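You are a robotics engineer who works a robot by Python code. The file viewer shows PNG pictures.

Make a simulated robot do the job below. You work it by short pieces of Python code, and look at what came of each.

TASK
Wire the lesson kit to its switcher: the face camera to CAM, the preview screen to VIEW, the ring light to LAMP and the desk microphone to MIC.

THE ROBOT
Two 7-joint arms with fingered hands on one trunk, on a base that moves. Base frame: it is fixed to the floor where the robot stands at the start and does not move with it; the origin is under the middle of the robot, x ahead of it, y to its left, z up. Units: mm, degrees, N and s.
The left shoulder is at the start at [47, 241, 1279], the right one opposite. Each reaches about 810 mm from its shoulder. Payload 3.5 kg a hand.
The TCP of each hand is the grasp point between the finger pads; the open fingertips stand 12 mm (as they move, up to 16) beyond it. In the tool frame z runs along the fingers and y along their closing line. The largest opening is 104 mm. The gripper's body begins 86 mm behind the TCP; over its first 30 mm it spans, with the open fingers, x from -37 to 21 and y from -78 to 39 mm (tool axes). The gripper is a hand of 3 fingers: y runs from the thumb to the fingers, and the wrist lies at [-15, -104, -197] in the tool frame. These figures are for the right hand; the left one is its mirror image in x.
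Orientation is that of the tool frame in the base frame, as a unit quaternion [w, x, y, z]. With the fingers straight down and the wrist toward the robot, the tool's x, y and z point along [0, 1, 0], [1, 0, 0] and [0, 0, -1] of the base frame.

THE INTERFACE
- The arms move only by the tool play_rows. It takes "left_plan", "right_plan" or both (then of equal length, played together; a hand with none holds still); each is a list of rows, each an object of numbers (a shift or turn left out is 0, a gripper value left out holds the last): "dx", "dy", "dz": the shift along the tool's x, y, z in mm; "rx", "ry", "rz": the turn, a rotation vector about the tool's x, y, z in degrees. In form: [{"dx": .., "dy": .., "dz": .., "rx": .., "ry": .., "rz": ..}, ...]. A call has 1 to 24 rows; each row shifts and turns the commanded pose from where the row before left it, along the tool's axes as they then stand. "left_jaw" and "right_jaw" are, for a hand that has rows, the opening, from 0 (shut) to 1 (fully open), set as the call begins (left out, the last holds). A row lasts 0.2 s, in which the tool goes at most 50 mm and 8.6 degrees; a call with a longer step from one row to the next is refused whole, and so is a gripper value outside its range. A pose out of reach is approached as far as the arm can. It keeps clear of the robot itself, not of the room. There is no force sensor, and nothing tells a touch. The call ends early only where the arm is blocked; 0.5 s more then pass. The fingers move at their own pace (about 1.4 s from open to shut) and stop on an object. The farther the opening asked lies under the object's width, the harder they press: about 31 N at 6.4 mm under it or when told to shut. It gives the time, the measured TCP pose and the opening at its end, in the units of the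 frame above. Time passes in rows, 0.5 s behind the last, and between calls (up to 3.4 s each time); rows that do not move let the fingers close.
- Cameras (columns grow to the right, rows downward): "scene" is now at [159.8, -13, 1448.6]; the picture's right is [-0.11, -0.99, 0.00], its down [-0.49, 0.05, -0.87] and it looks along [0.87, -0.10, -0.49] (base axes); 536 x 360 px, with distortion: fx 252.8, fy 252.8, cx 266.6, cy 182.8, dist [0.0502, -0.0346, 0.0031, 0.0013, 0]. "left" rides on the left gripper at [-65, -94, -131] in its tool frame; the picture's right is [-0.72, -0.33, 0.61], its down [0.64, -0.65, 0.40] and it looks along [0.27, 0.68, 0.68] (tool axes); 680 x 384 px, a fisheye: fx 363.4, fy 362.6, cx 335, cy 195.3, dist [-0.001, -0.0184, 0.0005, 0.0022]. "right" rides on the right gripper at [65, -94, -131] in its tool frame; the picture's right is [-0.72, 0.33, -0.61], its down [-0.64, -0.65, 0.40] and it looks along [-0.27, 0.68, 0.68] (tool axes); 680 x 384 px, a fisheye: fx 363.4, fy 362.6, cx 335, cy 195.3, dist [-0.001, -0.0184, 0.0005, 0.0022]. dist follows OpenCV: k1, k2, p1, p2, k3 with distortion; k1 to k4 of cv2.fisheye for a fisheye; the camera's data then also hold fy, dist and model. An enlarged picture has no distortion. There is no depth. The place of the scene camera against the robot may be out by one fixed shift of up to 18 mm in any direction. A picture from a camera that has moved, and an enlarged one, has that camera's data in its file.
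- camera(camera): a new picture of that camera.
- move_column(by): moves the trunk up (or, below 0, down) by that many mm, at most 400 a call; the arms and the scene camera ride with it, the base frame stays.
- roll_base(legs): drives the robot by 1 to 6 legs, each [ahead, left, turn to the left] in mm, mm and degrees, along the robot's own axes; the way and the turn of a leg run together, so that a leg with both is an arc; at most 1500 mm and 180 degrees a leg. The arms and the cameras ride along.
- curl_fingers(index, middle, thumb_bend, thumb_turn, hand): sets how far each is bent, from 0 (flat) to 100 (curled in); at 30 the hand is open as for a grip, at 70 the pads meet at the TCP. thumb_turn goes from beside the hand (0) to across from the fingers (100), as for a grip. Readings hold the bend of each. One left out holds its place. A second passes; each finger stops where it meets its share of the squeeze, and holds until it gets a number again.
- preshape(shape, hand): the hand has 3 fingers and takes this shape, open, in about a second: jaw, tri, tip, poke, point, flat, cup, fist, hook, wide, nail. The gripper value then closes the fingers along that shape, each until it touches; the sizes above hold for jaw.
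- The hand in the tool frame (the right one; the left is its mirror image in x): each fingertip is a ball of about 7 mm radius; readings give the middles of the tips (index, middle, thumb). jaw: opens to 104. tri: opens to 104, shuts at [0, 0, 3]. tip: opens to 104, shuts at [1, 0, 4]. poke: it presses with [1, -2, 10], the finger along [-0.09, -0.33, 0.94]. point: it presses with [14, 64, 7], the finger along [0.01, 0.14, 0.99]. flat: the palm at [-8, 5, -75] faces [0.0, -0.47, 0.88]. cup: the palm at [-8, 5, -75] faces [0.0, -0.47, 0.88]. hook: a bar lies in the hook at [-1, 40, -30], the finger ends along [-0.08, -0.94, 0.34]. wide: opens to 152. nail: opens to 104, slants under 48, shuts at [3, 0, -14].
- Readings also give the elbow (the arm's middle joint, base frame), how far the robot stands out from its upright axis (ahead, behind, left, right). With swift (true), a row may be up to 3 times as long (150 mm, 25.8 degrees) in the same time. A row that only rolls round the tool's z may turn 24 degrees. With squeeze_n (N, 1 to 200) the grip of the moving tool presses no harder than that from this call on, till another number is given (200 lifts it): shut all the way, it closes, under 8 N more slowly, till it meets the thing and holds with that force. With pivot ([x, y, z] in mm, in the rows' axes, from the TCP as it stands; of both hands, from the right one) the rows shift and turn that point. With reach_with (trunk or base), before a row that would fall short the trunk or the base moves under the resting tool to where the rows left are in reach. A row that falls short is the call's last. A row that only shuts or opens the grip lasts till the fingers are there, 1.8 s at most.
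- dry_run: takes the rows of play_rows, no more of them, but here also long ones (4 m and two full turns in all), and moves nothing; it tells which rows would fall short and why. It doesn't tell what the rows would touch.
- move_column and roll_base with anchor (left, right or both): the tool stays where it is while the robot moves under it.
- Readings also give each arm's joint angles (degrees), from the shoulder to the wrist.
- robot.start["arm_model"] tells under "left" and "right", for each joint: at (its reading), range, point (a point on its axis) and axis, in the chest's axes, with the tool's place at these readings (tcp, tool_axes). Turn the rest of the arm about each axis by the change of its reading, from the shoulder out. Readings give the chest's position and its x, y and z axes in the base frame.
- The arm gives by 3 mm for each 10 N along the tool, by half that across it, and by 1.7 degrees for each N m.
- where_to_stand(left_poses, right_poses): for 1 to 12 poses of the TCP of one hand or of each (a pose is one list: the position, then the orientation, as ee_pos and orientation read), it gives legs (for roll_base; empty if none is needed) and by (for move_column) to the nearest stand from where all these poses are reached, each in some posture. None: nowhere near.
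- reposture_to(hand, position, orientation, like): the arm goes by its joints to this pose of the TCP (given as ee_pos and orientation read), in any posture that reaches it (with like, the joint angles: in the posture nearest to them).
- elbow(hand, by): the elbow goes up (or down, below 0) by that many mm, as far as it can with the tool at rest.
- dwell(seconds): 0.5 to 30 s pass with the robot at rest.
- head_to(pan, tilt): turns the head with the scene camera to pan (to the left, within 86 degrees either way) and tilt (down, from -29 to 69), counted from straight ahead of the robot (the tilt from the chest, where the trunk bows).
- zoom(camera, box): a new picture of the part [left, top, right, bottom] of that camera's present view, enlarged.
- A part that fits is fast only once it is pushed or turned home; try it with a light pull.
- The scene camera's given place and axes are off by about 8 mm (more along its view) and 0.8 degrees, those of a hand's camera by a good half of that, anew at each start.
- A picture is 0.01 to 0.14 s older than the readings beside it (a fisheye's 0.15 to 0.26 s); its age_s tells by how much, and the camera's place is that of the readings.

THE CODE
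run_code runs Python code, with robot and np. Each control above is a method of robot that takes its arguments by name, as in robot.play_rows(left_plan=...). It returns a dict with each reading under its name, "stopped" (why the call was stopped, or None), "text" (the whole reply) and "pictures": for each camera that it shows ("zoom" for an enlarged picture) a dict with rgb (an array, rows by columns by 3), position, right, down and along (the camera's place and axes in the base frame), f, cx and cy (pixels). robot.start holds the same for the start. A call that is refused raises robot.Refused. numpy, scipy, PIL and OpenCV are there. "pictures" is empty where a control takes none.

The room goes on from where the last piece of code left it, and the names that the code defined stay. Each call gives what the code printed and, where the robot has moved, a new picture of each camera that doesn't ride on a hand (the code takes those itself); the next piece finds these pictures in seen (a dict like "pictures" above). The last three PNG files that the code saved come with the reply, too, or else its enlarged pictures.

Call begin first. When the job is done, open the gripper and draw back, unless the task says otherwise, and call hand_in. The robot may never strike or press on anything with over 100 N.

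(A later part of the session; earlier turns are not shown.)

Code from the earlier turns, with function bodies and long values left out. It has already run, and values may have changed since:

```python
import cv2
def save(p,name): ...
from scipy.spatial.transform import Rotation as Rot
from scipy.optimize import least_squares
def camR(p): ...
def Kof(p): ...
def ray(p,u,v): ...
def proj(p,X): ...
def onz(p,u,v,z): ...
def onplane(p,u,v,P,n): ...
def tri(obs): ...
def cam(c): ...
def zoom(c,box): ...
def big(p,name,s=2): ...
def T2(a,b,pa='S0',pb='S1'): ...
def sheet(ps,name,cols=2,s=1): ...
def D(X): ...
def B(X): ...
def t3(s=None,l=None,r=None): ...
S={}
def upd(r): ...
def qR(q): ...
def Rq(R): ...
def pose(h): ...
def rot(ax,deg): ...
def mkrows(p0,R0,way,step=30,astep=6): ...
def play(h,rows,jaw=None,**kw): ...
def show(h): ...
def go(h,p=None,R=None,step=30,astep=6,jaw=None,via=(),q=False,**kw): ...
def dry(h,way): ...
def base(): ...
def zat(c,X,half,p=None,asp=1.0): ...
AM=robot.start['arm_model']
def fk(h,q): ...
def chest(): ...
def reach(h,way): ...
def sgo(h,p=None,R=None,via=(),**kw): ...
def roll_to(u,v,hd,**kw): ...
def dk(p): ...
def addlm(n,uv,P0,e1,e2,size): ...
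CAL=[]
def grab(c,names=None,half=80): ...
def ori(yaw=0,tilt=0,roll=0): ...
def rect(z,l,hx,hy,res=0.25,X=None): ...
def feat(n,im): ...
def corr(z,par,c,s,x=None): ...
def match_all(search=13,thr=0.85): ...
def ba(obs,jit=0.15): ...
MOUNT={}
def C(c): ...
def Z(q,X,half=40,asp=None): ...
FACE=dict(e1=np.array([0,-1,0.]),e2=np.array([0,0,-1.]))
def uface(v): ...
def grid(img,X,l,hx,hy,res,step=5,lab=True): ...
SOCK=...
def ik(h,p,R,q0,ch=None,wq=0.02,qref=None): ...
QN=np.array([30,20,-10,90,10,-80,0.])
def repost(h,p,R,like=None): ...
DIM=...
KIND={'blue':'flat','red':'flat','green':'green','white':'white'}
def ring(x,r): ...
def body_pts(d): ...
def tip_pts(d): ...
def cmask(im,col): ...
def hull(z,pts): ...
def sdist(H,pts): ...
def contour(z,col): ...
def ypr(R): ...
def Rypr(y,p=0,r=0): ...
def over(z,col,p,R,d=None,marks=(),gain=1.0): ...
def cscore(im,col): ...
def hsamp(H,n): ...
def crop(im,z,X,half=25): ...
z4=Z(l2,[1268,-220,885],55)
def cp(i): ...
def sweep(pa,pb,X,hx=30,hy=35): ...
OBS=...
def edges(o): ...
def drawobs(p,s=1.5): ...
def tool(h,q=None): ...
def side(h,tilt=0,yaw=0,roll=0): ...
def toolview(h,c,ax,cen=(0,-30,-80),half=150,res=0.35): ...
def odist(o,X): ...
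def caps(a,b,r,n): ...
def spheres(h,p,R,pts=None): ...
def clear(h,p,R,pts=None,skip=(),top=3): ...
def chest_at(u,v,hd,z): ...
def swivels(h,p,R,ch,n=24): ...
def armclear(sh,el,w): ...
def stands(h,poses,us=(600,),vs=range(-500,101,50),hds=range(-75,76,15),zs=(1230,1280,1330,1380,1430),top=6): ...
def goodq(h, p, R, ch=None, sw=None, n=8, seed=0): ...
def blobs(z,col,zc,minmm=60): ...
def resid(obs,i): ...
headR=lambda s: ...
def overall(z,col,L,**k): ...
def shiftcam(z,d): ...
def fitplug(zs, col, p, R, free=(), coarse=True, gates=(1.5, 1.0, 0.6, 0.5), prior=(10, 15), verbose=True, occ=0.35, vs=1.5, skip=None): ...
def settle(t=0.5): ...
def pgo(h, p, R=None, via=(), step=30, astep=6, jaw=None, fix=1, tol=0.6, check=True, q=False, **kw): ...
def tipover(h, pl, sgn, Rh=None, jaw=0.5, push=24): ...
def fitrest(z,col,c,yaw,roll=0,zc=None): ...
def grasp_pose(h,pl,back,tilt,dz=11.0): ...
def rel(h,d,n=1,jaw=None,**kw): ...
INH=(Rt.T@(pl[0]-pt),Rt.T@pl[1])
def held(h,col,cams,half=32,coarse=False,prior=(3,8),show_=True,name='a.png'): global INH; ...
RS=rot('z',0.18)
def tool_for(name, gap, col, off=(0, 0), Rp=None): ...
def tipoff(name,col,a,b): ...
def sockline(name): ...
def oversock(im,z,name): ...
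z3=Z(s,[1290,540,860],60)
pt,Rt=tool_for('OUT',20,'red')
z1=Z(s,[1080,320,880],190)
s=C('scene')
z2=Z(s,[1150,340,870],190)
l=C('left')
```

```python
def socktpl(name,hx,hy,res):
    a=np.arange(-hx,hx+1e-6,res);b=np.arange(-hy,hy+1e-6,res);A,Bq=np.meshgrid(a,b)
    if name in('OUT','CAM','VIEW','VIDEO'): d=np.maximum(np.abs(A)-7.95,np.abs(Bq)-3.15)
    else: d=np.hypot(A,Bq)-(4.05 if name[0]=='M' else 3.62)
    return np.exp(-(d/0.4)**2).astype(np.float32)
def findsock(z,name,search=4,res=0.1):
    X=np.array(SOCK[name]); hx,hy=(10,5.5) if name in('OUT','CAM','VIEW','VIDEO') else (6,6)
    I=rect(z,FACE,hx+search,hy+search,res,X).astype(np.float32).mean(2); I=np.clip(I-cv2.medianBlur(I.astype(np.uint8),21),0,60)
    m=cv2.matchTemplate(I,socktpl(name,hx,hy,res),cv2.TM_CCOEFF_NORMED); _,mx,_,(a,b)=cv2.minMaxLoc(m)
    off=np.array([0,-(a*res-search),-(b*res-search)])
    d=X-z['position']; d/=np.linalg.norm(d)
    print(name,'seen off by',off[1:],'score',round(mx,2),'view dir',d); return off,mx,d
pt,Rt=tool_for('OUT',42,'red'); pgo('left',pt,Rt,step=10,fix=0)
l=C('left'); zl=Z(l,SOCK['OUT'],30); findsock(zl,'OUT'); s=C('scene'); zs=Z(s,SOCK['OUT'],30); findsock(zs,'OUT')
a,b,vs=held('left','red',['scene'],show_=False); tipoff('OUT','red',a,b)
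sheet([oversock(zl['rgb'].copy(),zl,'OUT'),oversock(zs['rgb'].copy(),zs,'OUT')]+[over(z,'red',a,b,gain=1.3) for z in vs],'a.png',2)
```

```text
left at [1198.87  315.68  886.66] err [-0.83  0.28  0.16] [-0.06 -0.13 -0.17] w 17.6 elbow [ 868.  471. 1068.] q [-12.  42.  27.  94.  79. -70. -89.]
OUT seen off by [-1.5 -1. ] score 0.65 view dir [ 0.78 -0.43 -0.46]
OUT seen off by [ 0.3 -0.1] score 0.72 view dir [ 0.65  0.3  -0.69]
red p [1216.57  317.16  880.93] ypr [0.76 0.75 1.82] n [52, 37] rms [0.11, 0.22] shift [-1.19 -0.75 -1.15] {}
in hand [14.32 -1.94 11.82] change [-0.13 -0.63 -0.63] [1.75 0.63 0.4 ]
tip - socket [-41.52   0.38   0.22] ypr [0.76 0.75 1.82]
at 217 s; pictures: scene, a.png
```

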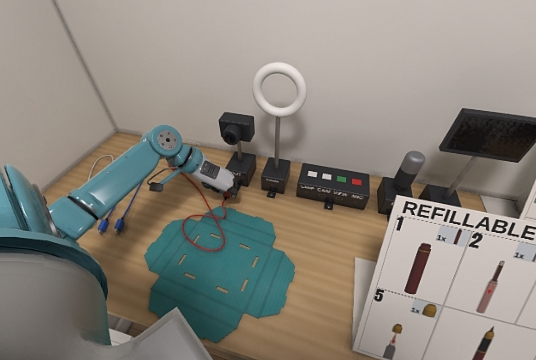

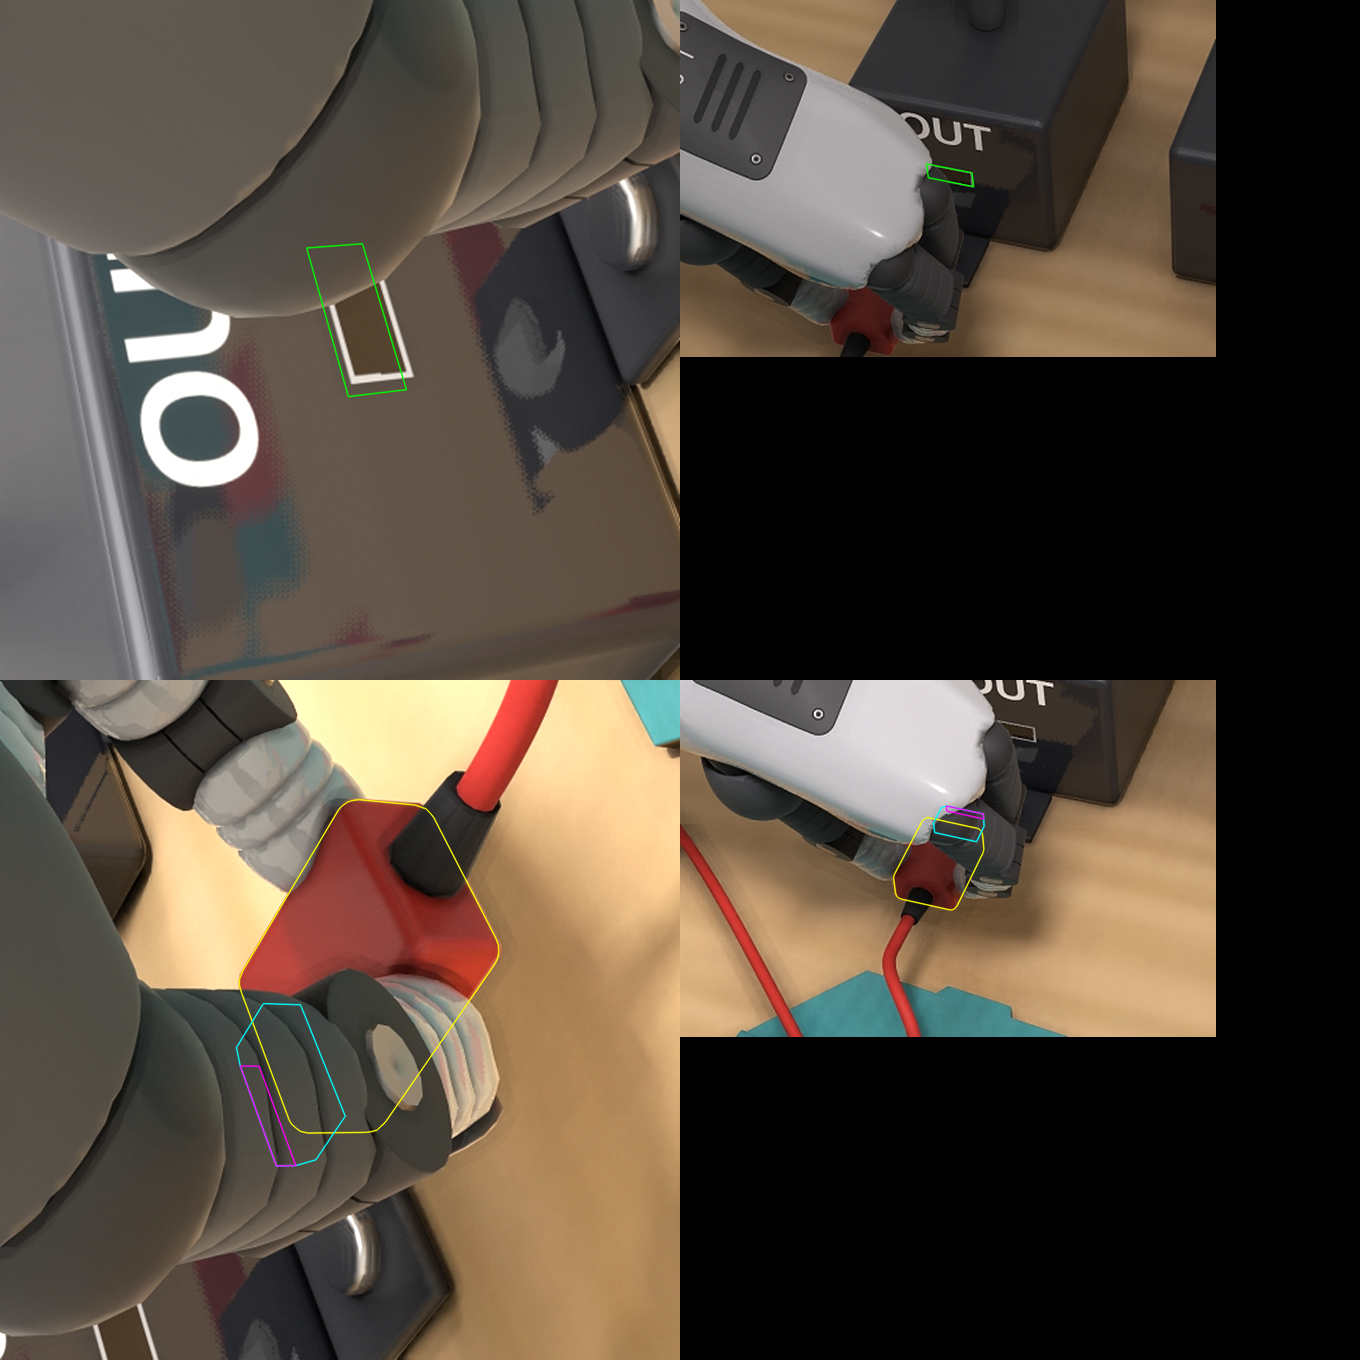

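```python
def fingerskip(h,pt,Rt):
    ft=np.array(S[h+'_fingertips']); m=-1 if h=='right' else 1; i,t=ft[0],ft[2]
    ch=[(i,9),(i+[0,10,-11],10),(i+[-2*m,18,-36],11),(np.array([-6*m,30,-75]),12)],[(t,9),(t+[0,-10,-18],11),(np.array([-4*m,t[1]-18,-50]),14),(np.array([-8*m,-30,-90]),18)]
    sp=[]
    for c in ch:
        for (a,r0),(b,r1) in zip(c[:-1],c[1:]):
            for s in np.linspace(0,1,7): sp.append((pt+Rt@(a+(b-a)*s),r0+(r1-r0)*s))
    def skip(z,pts,pc):
        dp=np.linalg.norm(pc-z['position']); out=np.zeros(len(pts),bool)
        for X,r in sp:
            d=np.linalg.norm(X-z['position'])
            if d<dp-14: out|=np.linalg.norm(pts-proj(z,X),axis=1)<r*z['f']/d
        return out
    return skip
def aim(h,col,name,cams=('scene',),half=30,show_=True,minscore=0.5):
    """plug pose against the socket, each view registered on the socket where it shows"""
    global INH,DELTA
    l=C(h); pt,Rt=tool(h,l); p0=pt+Rt@INH[0]; R0=Rt@INH[1]; X=p0-R0[:,0]*8; zs=[];out=[]
    for c in (h,)+tuple(cams):
        q=l if c==h else C(c); zk=Z(q,SOCK[name],half); off,mx,d=findsock(zk,name); off=off-d*(off@d)
        if mx<minscore: off=OFF.get(c,np.zeros(3)); print('  kept',off)
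        OFF[c]=off; zs.append(shiftcam(Z(q,X,half),-off))
    a,b,_=fitplug(zs,col,p0-OFF[h],R0,prior=(3,6),coarse=False,vs=0.25,skip=fingerskip(h,pt-OFF[h],Rt)); vs=fitplug.views
    new=(Rt.T@(a+OFF[h]-pt),Rt.T@b); print('in hand',new[0],'change',new[0]-INH[0],np.degrees(Rot.from_matrix(b@R0.T).as_rotvec())); INH=new
    e=tipoff(name,col,a,b)
    if show_: sheet([oversock(over(z,col,a,b,gain=1.3),z,name) for z in vs],'a.png',2)
    return e
OFF={}
settle(1.0)
aim('left','red','OUT')
pt,Rt=tool_for('OUT',4,'red'); pgo('left',pt+OFF['left'],Rt,step=6,fix=2,tol=0.4)
a,b,vs=held('left','red',['scene'],show_=False); tipoff('OUT','red',a-OFF['left'],b)
```

```text
OUT seen off by [-1.4 -1. ] score 0.66 view dir [ 0.78 -0.43 -0.46]
OUT seen off by [ 0.3 -0.1] score 0.71 view dir [ 0.65  0.3  -0.69]
red p [1218.5   317.62  881.8 ] ypr [-0.19 -0.18  2.06] n [45, 35] rms [0.12, 0.26] shift [-0.16 -0.05 -0.14] {}
in hand [15.37 -1.45 11.87] change [1.06 0.48 0.05] [ 0.24 -0.91 -0.95]
tip - socket [-39.58   0.69   1.23] ypr [-0.19 -0.18  2.06]
left at [1234.9   315.58  886.2 ] err [-0.32 -0.55 -0.64] [ 0.13  0.09 -0.35] w 18.1 elbow [ 900.  455. 1071.] q [ -3.  44.  22.  84.  81. -70. -93.]
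red p [1253.74  315.4   879.37] ypr [-0.77  0.73 -1.04] n [54, 47] rms [0.12, 0.2] shift [0.28 0.28 0.49] {}
in hand [15.02 -0.34 13.27] change [-0.36  1.11  1.4 ] [-0.91  0.82 -1.3 ]
tip - socket [-3.52 -0.67 -0.84] ypr [-0.77  0.73 -1.04]
at 222 s; pictures: scene, a.png
```

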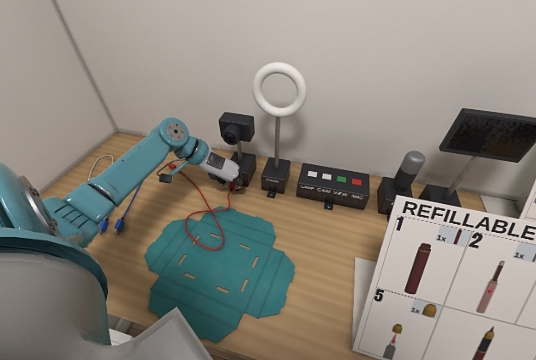

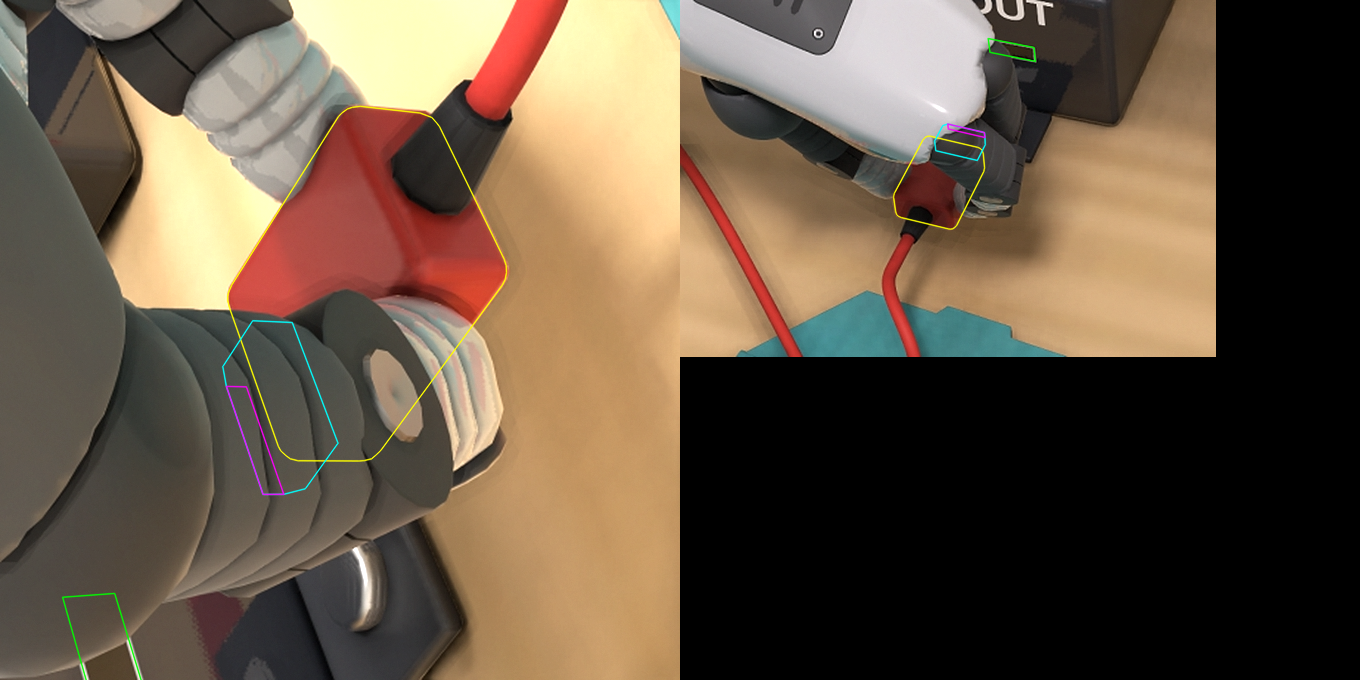

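```python
def armstate(h,q,ch=None):
    c,Rc=ch or chest(); a,b,pts,_=fk(h,q); return c+Rc@a,Rc@b,c+pts@Rc.T
def other(h): return 'left' if h=='right' else 'right'
TIPS=np.array([(0,18,4,10),(0,-19,3,10),(0,28,-8,10)])
def allsph(h,q,ch=None):
    p,R,pts=armstate(h,q,ch); X,r,nm=spheres(h,p,R,pts); return np.vstack([X,p+TIPS[:,:3]@R.T]),np.concatenate([r,TIPS[:,3]])
def qclear(h,q,oth=None,ch=None):
    X,r=allsph(h,q,ch); d=np.min([odist(o,X) for o in OBS.values()],0)-r
    if oth is not None: d=np.minimum(d,(np.linalg.norm(X[:,None]-oth[0][None],axis=2)-oth[1]).min(1)-r)
    c,Rc=ch or chest(); Xc=(X-c)@Rc; db=odist(('box',[-130,-150,-380],[160,150,250]),Xc)-r; db[-10:-3]=99
    return np.minimum(d,db+20)
def observer(h,X,cpos,px=None,margin=35,n=6,oth=None,ch=None):
    px=px or ((210,130) if h=='right' else (470,130)); t,Rm=MOUNT[h]; rng=np.array(AM[h]['range']); rs=np.random.RandomState(1)
    th=np.hypot(px[0]-335,px[1]-195)/363; ph=np.arctan2(px[1]-195,px[0]-335); dc=np.array([np.sin(th)*np.cos(ph),np.sin(th)*np.sin(ph),np.cos(th)])
    oth=oth or allsph(other(h),S[other(h)+'_joint angles']); out=[]
    def f(q):
        p,R,pts=armstate(h,q,ch); c=p+R@t; d=X-c; d/=np.linalg.norm(d)
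        return np.concatenate([(c-cpos)/10,np.degrees((R@Rm).T@d-dc)/2,np.maximum(margin-qclear(h,q,oth,ch),0),(q-QN)/60])
    lo=rng[:,0]+8; hi=rng[:,1]-8; lo[3]=25; hi[0]=110; hi[1]=100
    for i in range(n):
        q0=np.clip(np.array(S[h+'_joint angles']) if i==0 else QN+rs.randn(7)*[25,20,40,20,60,30,70],lo+1,hi-1)
        s=least_squares(f,q0,bounds=(lo,hi),max_nfev=60); out.append((s.cost,s.x))
    out.sort(key=lambda a:a[0]); q=out[0][1]; p,R,pts=armstate(h,q,ch)
    print('cost',[round(o[0],1) for o in out],'q',q.round(),'cam',(p+R@t).round(),'tcp',p.round(),'z',R[:,2],'elbow',pts[3].round(),'clear',qclear(h,q,oth,ch).min().round())
    return q,p,R
def pathclear(h,q0,q1,n=25):
    oth=allsph(other(h),S[other(h)+'_joint angles']); q0=np.array(q0,float)
    return np.array([qclear(h,q0+(q1-q0)*t,oth).min() for t in np.linspace(0,1,n)]).round()
qo,po,Ro=observer('right',np.array(SOCK['OUT']),np.array([1130,110,1020.]))
print(pathclear('right',S['right_joint angles'],qo))
qm,pts=goodq('right',[850,-60,1150],ori(20,20,0)); print(qm)
qm2,_=ik('right',[900,-120,1200],ori(10,40,0),qo)[:2]; print(qm2,_)
print(pathclear('right',S['right_joint angles'],qm2),pathclear('right',qm2,qo))
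```

```text
cost [np.float64(33.5), np.float64(33.5), np.float64(33.5), np.float64(33.5), np.float64(34.2), np.float64(40.8)] q [  53.  -15.  -90.   65. -103.   21.  -28.] cam [1076.   64. 1044.] tcp [1086.  226.  981.] z [0.47 0.86 0.2 ] elbow [ 789. -160. 1097.] clear 35.0
[119. 119. 119. 119. 119. 108.  69.  26. -16. -21. -24. -18. -31. -33. -26. -31. -33. -17. -16.  -3.   7.  20.  34.  37.  35.]
None
[ 143.9    46.22 -133.17  142.   -162.     22.3   -72.82] 67.43023957437832
[119. 119. 119. 119. 119. 119. 116. 117. 107.  97.  87.  79.  72.  66.  61.  46.  17.   1.   0.  13.  26.  21.  23.  30.  42.] [ 42.  56.  71.  85.  67.  50.  34.  18.   2. -13.  -7. -19. -33. -25. -31. -25. -24.  -7.  -3.   7.  14.  13.  16.  24.  35.]
at 222 s; pictures: none, as the robot has not moved
```

```python
def track(h,col,name,half=30,cams=('scene',)):
    global INH
    l=C(h); pt,Rt=tool(h,l); p0=pt+Rt@INH[0]-OFF[h]; R0=Rt@INH[1]; X=p0-R0[:,0]*10
    zs=[shiftcam(Z(l,X,half),-OFF[h])]+[shiftcam(Z(C(c),X,half),-OFF.get(c,0)) for c in cams]
    a,b,_=fitplug(zs,col,p0,R0,prior=(2,5),coarse=False,vs=0.4,skip=fingerskip(h,pt-OFF[h],Rt),verbose=False); vs=fitplug.views
    INH=(Rt.T@(a+OFF[h]-pt),Rt.T@b); ft=np.array(S[h+'_fingertips'])
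    print('tcp',pt-OFF[h]-SOCK[name],'body front',a-SOCK[name],'ypr',ypr(b).round(1),'inhand',INH[0].round(1),'tips',ft[0],ft[2],'w',S[h+'_width'])
    return [oversock(over(z,col,a,b,gain=1.3),z,name) for z in vs]
ims=[]
rel('left',[0,0.3,0.4]); settle(); ims.append(track('left','red','OUT')[0])
for i in range(3):
    rel('left',[2.5,0,0],n=2); settle(); ims.append(track('left','red','OUT')[0])
sheet(ims,'a.png',2)
```

```text
tcp [-32.45  -2.71   5.53] body front [-14.08  -2.39  -1.06] ypr [-0.8  1.2 -0.9] inhand [14.7 -0.8 12.8] tips [-1.4 13.6  4.1] [ -1.2 -15.5   1.5] w 18.1
tcp [-29.62  -0.32   5.08] body front [-10.42  -0.84  -2.26] ypr [-0.8  1.  -1.5] inhand [15.2 -0.  13.9] tips [-1.4 13.6  4.1] [ -1.2 -15.5   1.5] w 18.1
tcp [-25.9  -1.    4.7] body front [-7.19 -0.84 -1.75] ypr [-0.4 -0.3 -1. ] inhand [15.  -0.7 12.8] tips [-0.1 13.   3.4] [ -1.2 -15.5   1.5] w 18.1
tcp [-24.65  -1.3    5.96] body front [-6.48 -0.91 -0.88] ypr [ 2.6  0.1 -2.2] inhand [14.4 -0.9 13. ] tips [-1. 13.  3.] [ -2.3 -15.    2.1] w 15.0
at 227 s; pictures: scene, a.png
```

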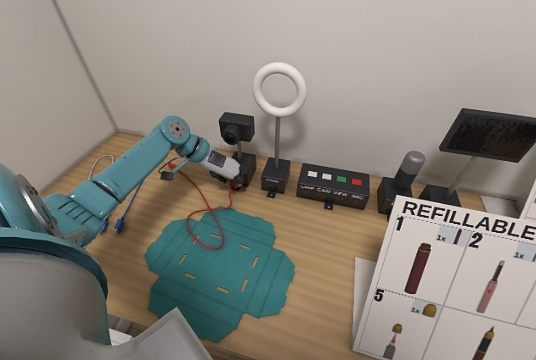

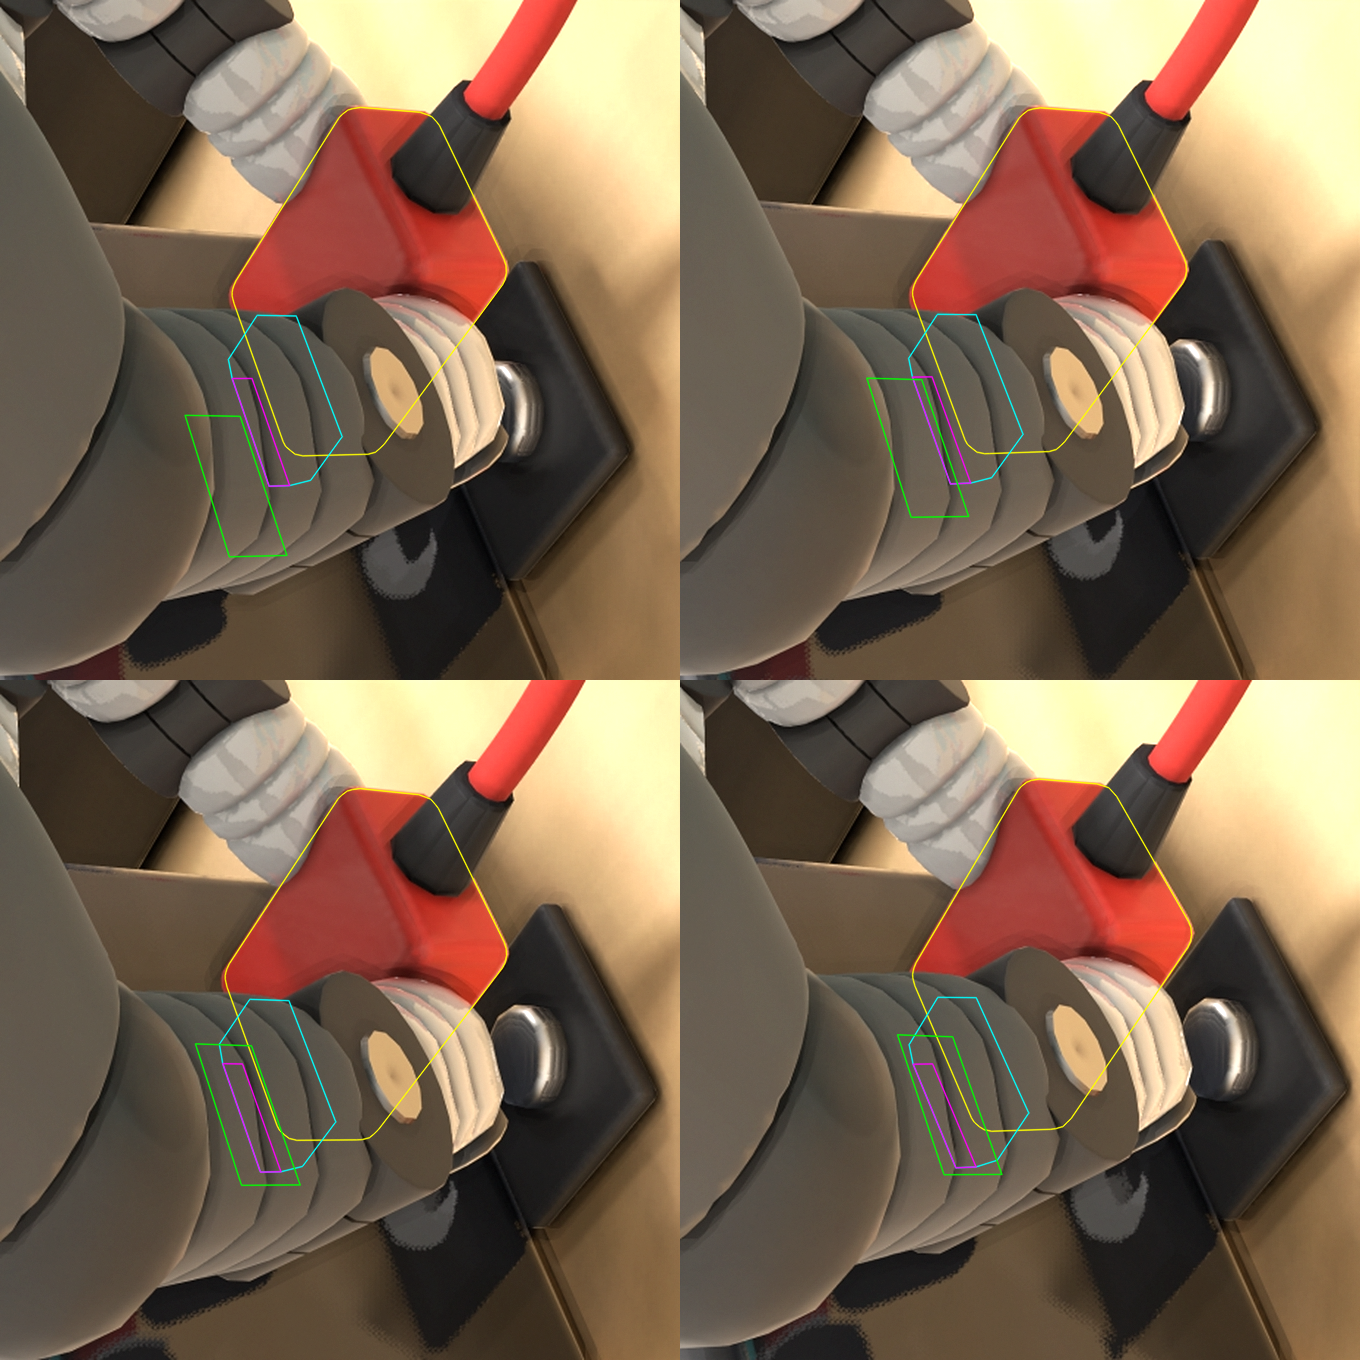

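```python
ims=[]
rel('left',[0,0.7,0.7]); settle(1); ims.append(track('left','red','OUT')[0])
for i in range(2):
    rel('left',[2.5,0,0],n=2); settle(1); t_=track('left','red','OUT'); ims.append(t_[0])
sheet(ims+[t_[1]],'a.png',2)
```

```text
tcp [-24.38  -0.98   5.89] body front [-6.46 -0.81 -0.88] ypr [ 2.1 -0.  -2.2] inhand [14.2 -0.7 12.9] tips [-1. 13.  3.] [ -2.3 -15.    2.1] w 14.9
tcp [-23.37  -0.34   6.53] body front [-5.66 -0.3  -0.08] ypr [ 2.  -0.  -1.8] inhand [14.1 -0.5 12.6] tips [-1. 13.  3.] [ -2.3 -15.    2.1] w 14.9
tcp [-20.3   -0.21   5.77] body front [-3.05  0.31 -0.5 ] ypr [ 2.7 -0.4 -1.5] inhand [13.8 -1.  12.1] tips [-1. 13.  3.] [ -2.3 -15.    2.1] w 14.9
at 232 s; pictures: scene, a.png
```

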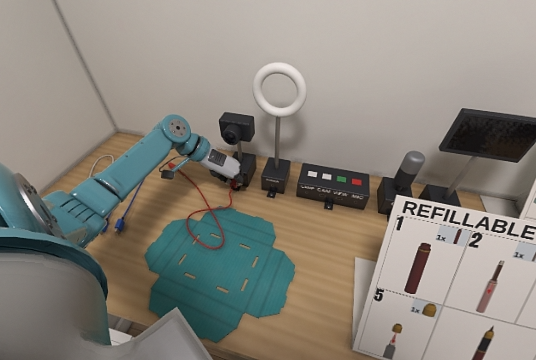

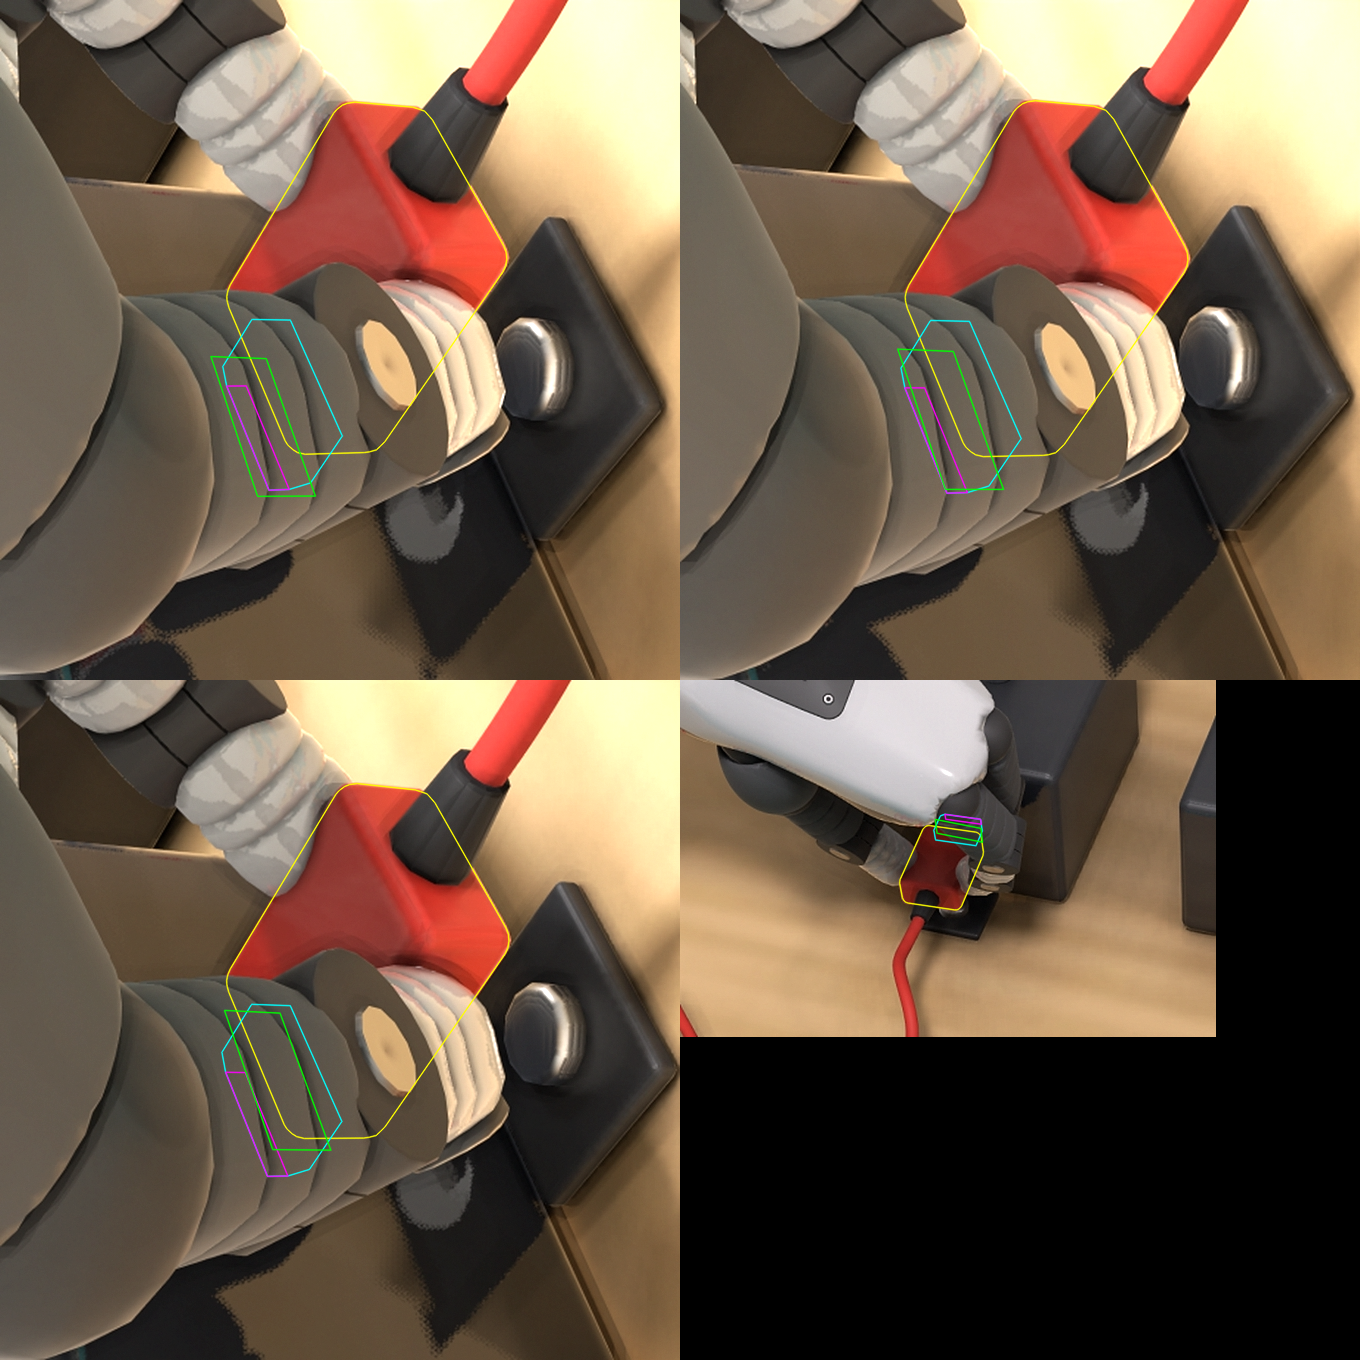

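```python
ims=[]
for i in range(3):
    rel('left',[2.0,0,0],n=2); settle(0.7); t_=track('left','red','OUT'); ims.append(t_[0])
sheet(ims+[t_[1]],'a.png',2)
```

```text
tcp [-20.94   0.07   6.83] body front [-3.28  0.11 -0.05] ypr [ 2.8 -0.3 -1.9] inhand [14.  -0.6 12.8] tips [-1. 13.  3.] [ -2.3 -15.    2.1] w 14.9
tcp [-19.48  -0.96   5.4 ] body front [-2.85 -0.03 -0.38] ypr [ 2.7 -0.8 -1.3] inhand [13.4 -1.4 11.3] tips [-1. 13.  3.] [ -2.3 -15.    2.1] w 14.9
tcp [-17.36  -0.23   6.2 ] body front [0.26 0.12 0.19] ypr [ 1.9 -0.9 -0.7] inhand [14.2 -0.8 12. ] tips [-1. 13.  3.] [ -1.3 -15.    1.7] w 14.9
at 236 s; pictures: scene, a.png
```

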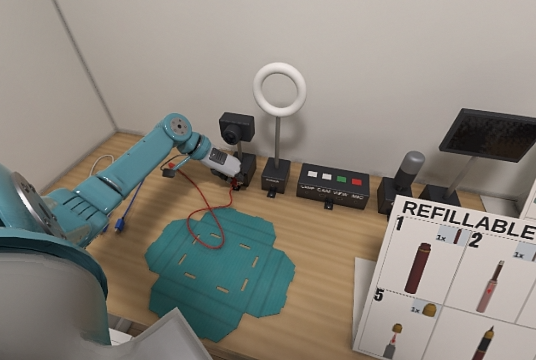

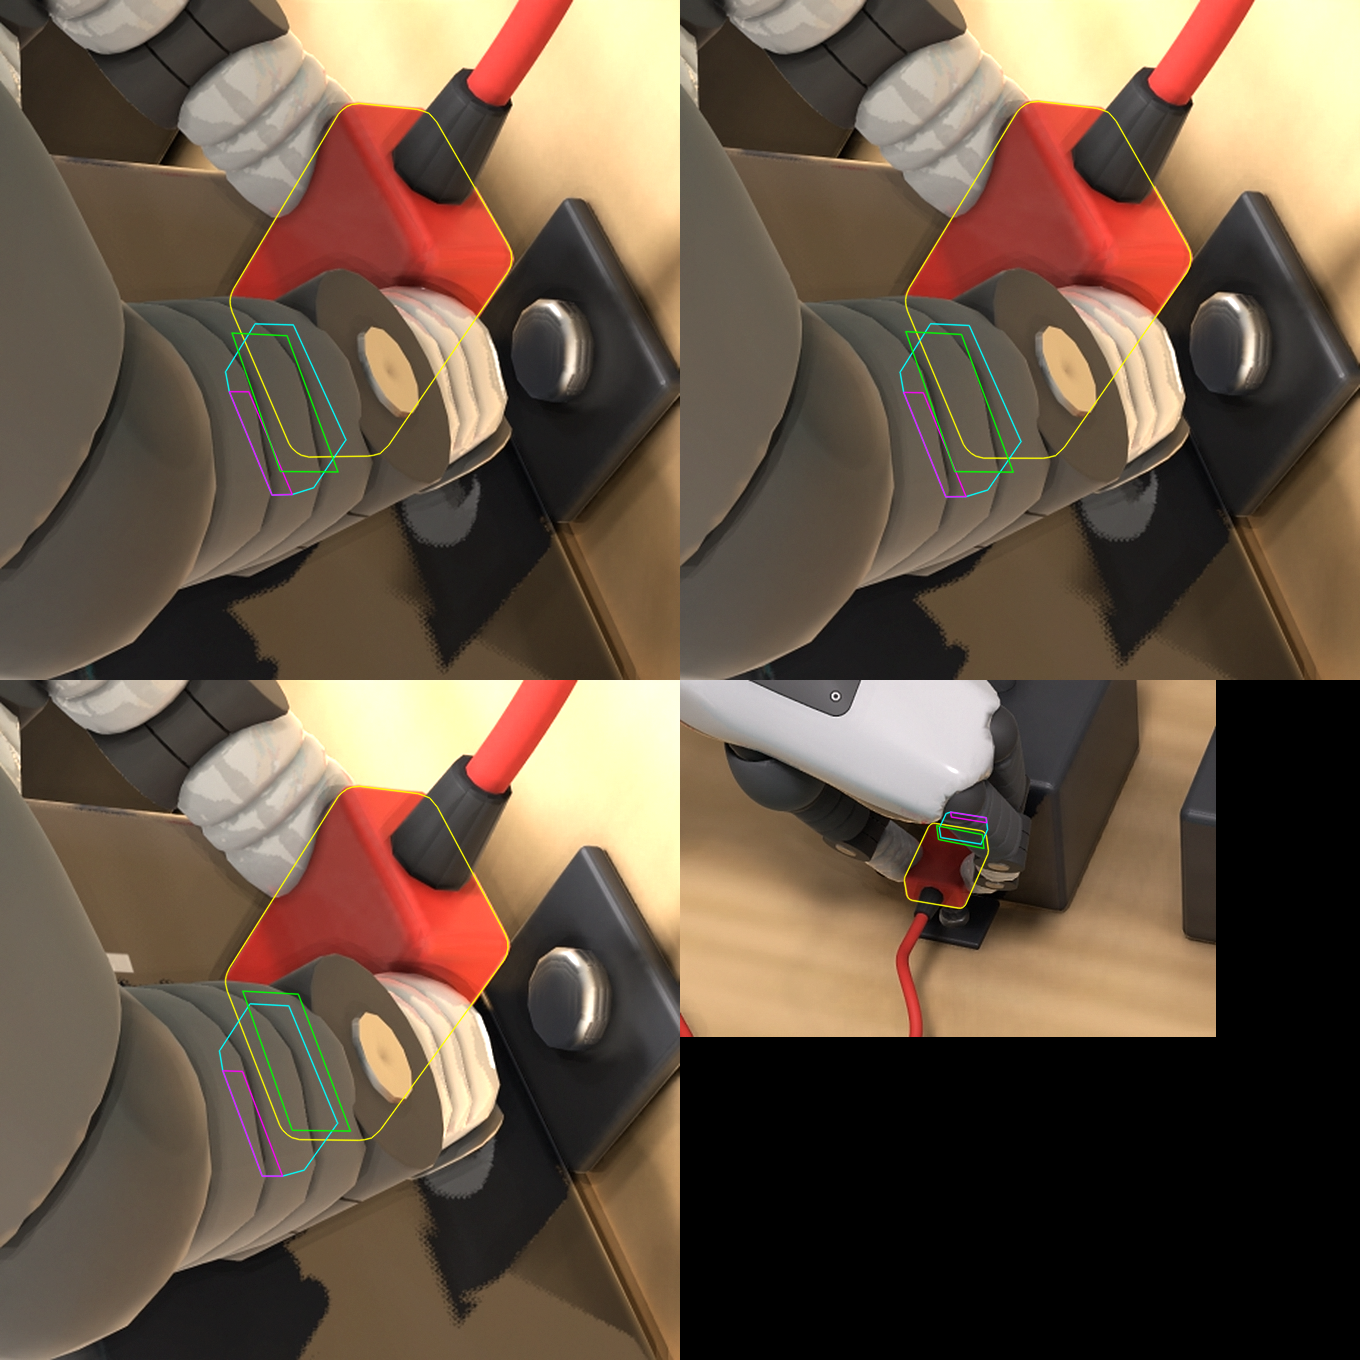

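```python
rel('left',[1.5,0,0],n=2); settle(0.7); track('left','red','OUT')
rel('left',[-4,0,0],n=3); settle(0.7); track('left','red','OUT')
rel('left',[-2,0,0],n=2); settle(0.7); track('left','red','OUT')
rel('left',[-1,0,0],n=2); settle(0.7); t_=track('left','red','OUT')
sheet(t_,'a.png',2)
```

```text
tcp [-16.71   0.51   5.81] body front [ 1.06  0.36 -0.5 ] ypr [ 1.4 -1.2 -0.7] inhand [14.3 -0.3 12.3] tips [-1. 13.  3.] [ -1.3 -15.    1.7] w 14.9
tcp [-16.67   0.21   7.04] body front [1.55 0.15 1.12] ypr [ 0.5 -0.7  0.1] inhand [14.8 -0.4 12.1] tips [-1. 13.  3.] [  0.3 -15.1   2.1] w 14.7
tcp [-18.07   0.4    5.85] body front [ 0.99  0.26 -0.04] ypr [ 0.4 -0.7 -0.1] inhand [15.6 -0.3 12.4] tips [-1. 13.  3.] [  0.3 -15.1   2.1] w 14.6
tcp [-18.56   0.57   5.74] body front [ 1.01  0.23 -0.17] ypr [-0.2 -1.   0.1] inhand [16.1 -0.1 12.7] tips [-1. 13.  3.] [  0.9 -15.4   3. ] w 14.2
at 242 s; pictures: scene, a.png
```

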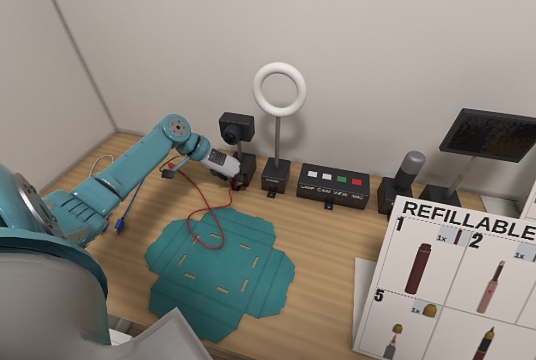

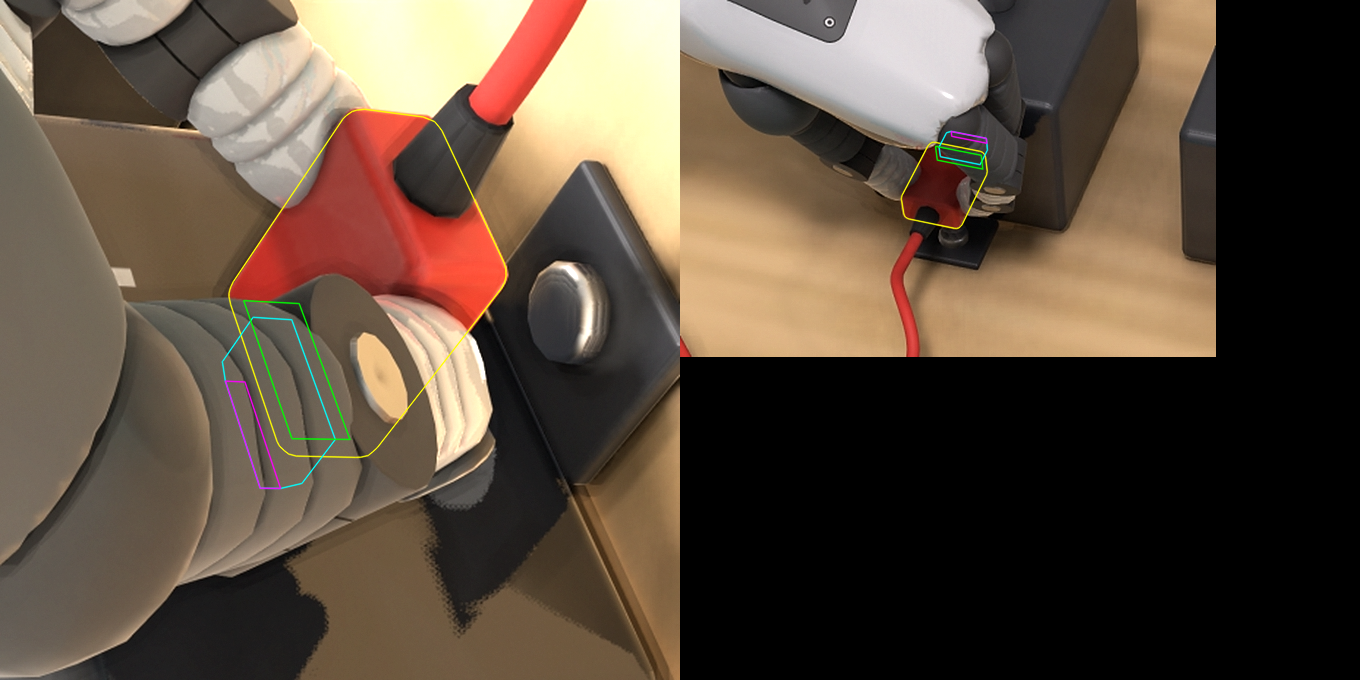

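```python
rel('left',[1.5,0,0],n=2); play('left',[dict(dx=0)],jaw=0.28); settle()
rel('left',[-12,0,30],n=5); rel('left',[-50,0,20],n=4)
sgo('left',[1200,420,930],side('left',10,25),step=20); settle(1)
def seat(h,col,name,cams=('scene',),half=30):
    d=DIM[KIND[col]]; X=np.array(SOCK[name]); zs=[Z(C(c),X-[10,0,0],half) for c in((h,) if h else ())+tuple(cams)]
    a,b,_=fitplug(zs,col,X,RS,prior=(3,5),coarse=False,vs=1.0); print('front - socket',a-X)
    return [over(z,col,a,b,gain=1.3) for z in fitplug.views]+[np.clip(z['rgb']*1.3,0,255).astype(np.uint8) for z in zs]
sheet(seat('left','red','OUT'),'a.png',2)
```

```text
left tcp [1200.6   419.46  929.5 ] y [ 0.42 -0.91  0.  ] z [ 0.15  0.07 -0.99] w 32.4 elbow [ 860.77  494.09 1094.5 ] wrist [1140.56  506.91 1125.96] q [-17.7, 46.4, 42.2, 90.2, 79.1, -75.6, -67.1]
red p [1264.71  317.86  881.85] ypr [ 0.66 -0.43 -0.04] n [109, 111] rms [0.08, 0.21] shift [-0.69  1.87 -1.64] {}
front - socket [-2.38  0.96  1.25]
at 250 s; pictures: scene, a.png
```

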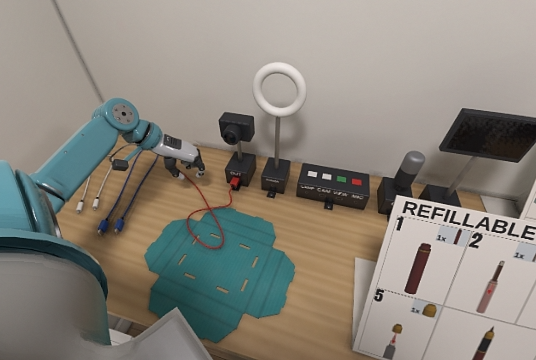

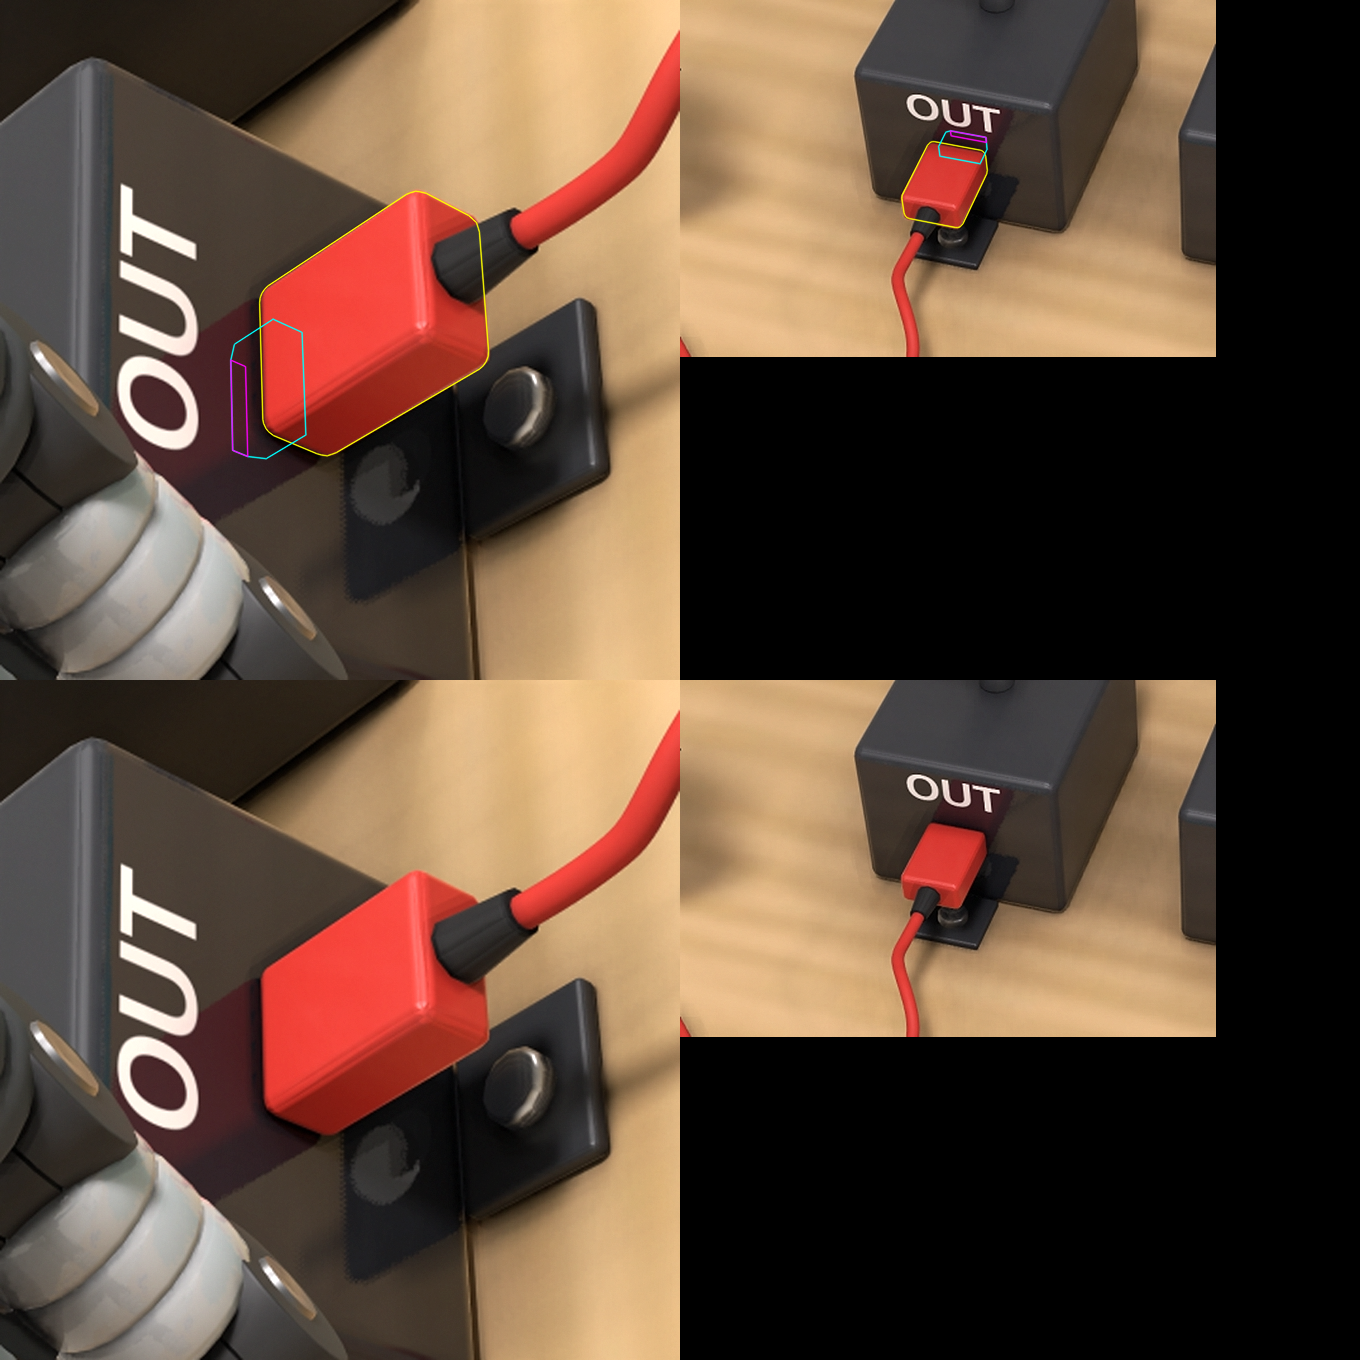

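```python
TXT={}
src={'OUT':(14,'tOUT'),'POWER':(14,'tPOWER'),'LAMP':(8,'tLAMP'),'CAM':(8,'tCAM'),'VIEW':(8,'tVIEW'),'MIC':(8,'tMIC')}
def gtxt(im): g=im.astype(np.float32).min(2); return cv2.GaussianBlur(g,(0,0),1.0)
for n,(i,k) in src.items():
    c=CAL[i]; TXT[n]=corr(c['z'][k],c['p'],c['cam'],c['S'])
TXT['MOUT']=None
```

```text
at 250 s; pictures: none, as the robot has not moved
```

```python
def mktxt(n,z):
    off,mx,d=findsock(z,n); z=shiftcam(z,-off)
    return gtxt(rect(z,FACE,20,8.5,0.15,np.array(SOCK[n])+[0,0,20]))
for n in src: TXT[n]=mktxt(n,TXT[n])
print(z4['position'],z3['position'])
TXT['VIDEO']=mktxt('VIDEO',z4)
c=CAL[8]; print(proj(cp(8),SOCK['MOUT']),proj(cp(3),SOCK['MOUT']))
def findtxt(z,n,search=4):
    X=np.array(SOCK[n])+[0,0,20]; I=gtxt(rect(z,FACE,20+search,8.5+search,0.15,X))
    m=cv2.matchTemplate(I,TXT[n],cv2.TM_CCOEFF_NORMED); _,mx,_,(a,b)=cv2.minMaxLoc(m)
    off=np.array([0,-(a*0.15-search),-(b*0.15-search)]); d=X-z['position']; d/=np.linalg.norm(d)
    return off,mx,d
def regtxt(z,n):
    off,mx,d=findtxt(z,n); print(n,'label off',off[1:],round(mx,2))
    return shiftcam(z,-(off-d*(off@d))) if mx>0.6 else z
def seat(h,col,name,cams=('scene',),half=34,free=()):
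    d=DIM[KIND[col]]; X=np.array(SOCK[name]); zs=[regtxt(Z(C(c),X+[-8,0,6],half),name) for c in((h,) if h else ())+tuple(cams)]
    a,b,_=fitplug(zs,col,X,RS,prior=(3,5),coarse=False,vs=0.05,free=free); print('front - socket',a-X)
    return [over(z,col,a,b,gain=1.3) for z in fitplug.views]
o=seat('left','red','OUT',free=('L','W','T','r')); o=seat('left','red','OUT')
sheet(o+[np.clip(TXT[n],0,255).astype(np.uint8) for n in('POWER','VIDEO')],'a.png',2)
```

```text
OUT seen off by [0.1 0.2] score 0.98 view dir [ 0.79  0.29 -0.54]
POWER seen off by [0.5 0.2] score 0.94 view dir [ 0.83  0.01 -0.56]
LAMP seen off by [ 0.1 -0. ] score 0.96 view dir [ 0.89  0.12 -0.44]
CAM seen off by [ 0.1 -0. ] score 0.96 view dir [ 0.9  -0.01 -0.44]
VIEW seen off by [ 0.1 -0. ] score 0.97 view dir [ 0.89 -0.15 -0.44]
MIC seen off by [ 0.1 -0. ] score 0.97 view dir [ 0.86 -0.27 -0.43]
[ 995.64  111.47 1149.37] [ 776.54   88.   1402.42]
VIDEO seen off by [-0.2  0.2] score 0.97 view dir [ 0.53 -0.67 -0.52]
[641.12  61.53] [605.5   42.19]
OUT label off [-0.65 -1.25] 0.98
OUT label off [ 0.4  -0.05] 0.99
red p [1267.52  316.57  880.88] ypr [0.75 0.1  0.69] n [109, 111] rms [0.1, 0.13] shift [-0.04 -0.01 -0.04] {'L': 28.54, 'W': 20.68, 'T': 11.61, 'r': 2.78}
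front - socket [ 0.44 -0.33  0.28]
OUT label off [-0.65 -1.25] 0.98
OUT label off [ 0.4  -0.05] 0.99
red p [1266.89  316.73  881.35] ypr [ 0.93 -1.01 -0.39] n [109, 111] rms [0.14, 0.32] shift [-0.02  0.01 -0.01] {}
front - socket [-0.2  -0.17  0.75]
at 250 s; pictures: a.png
```

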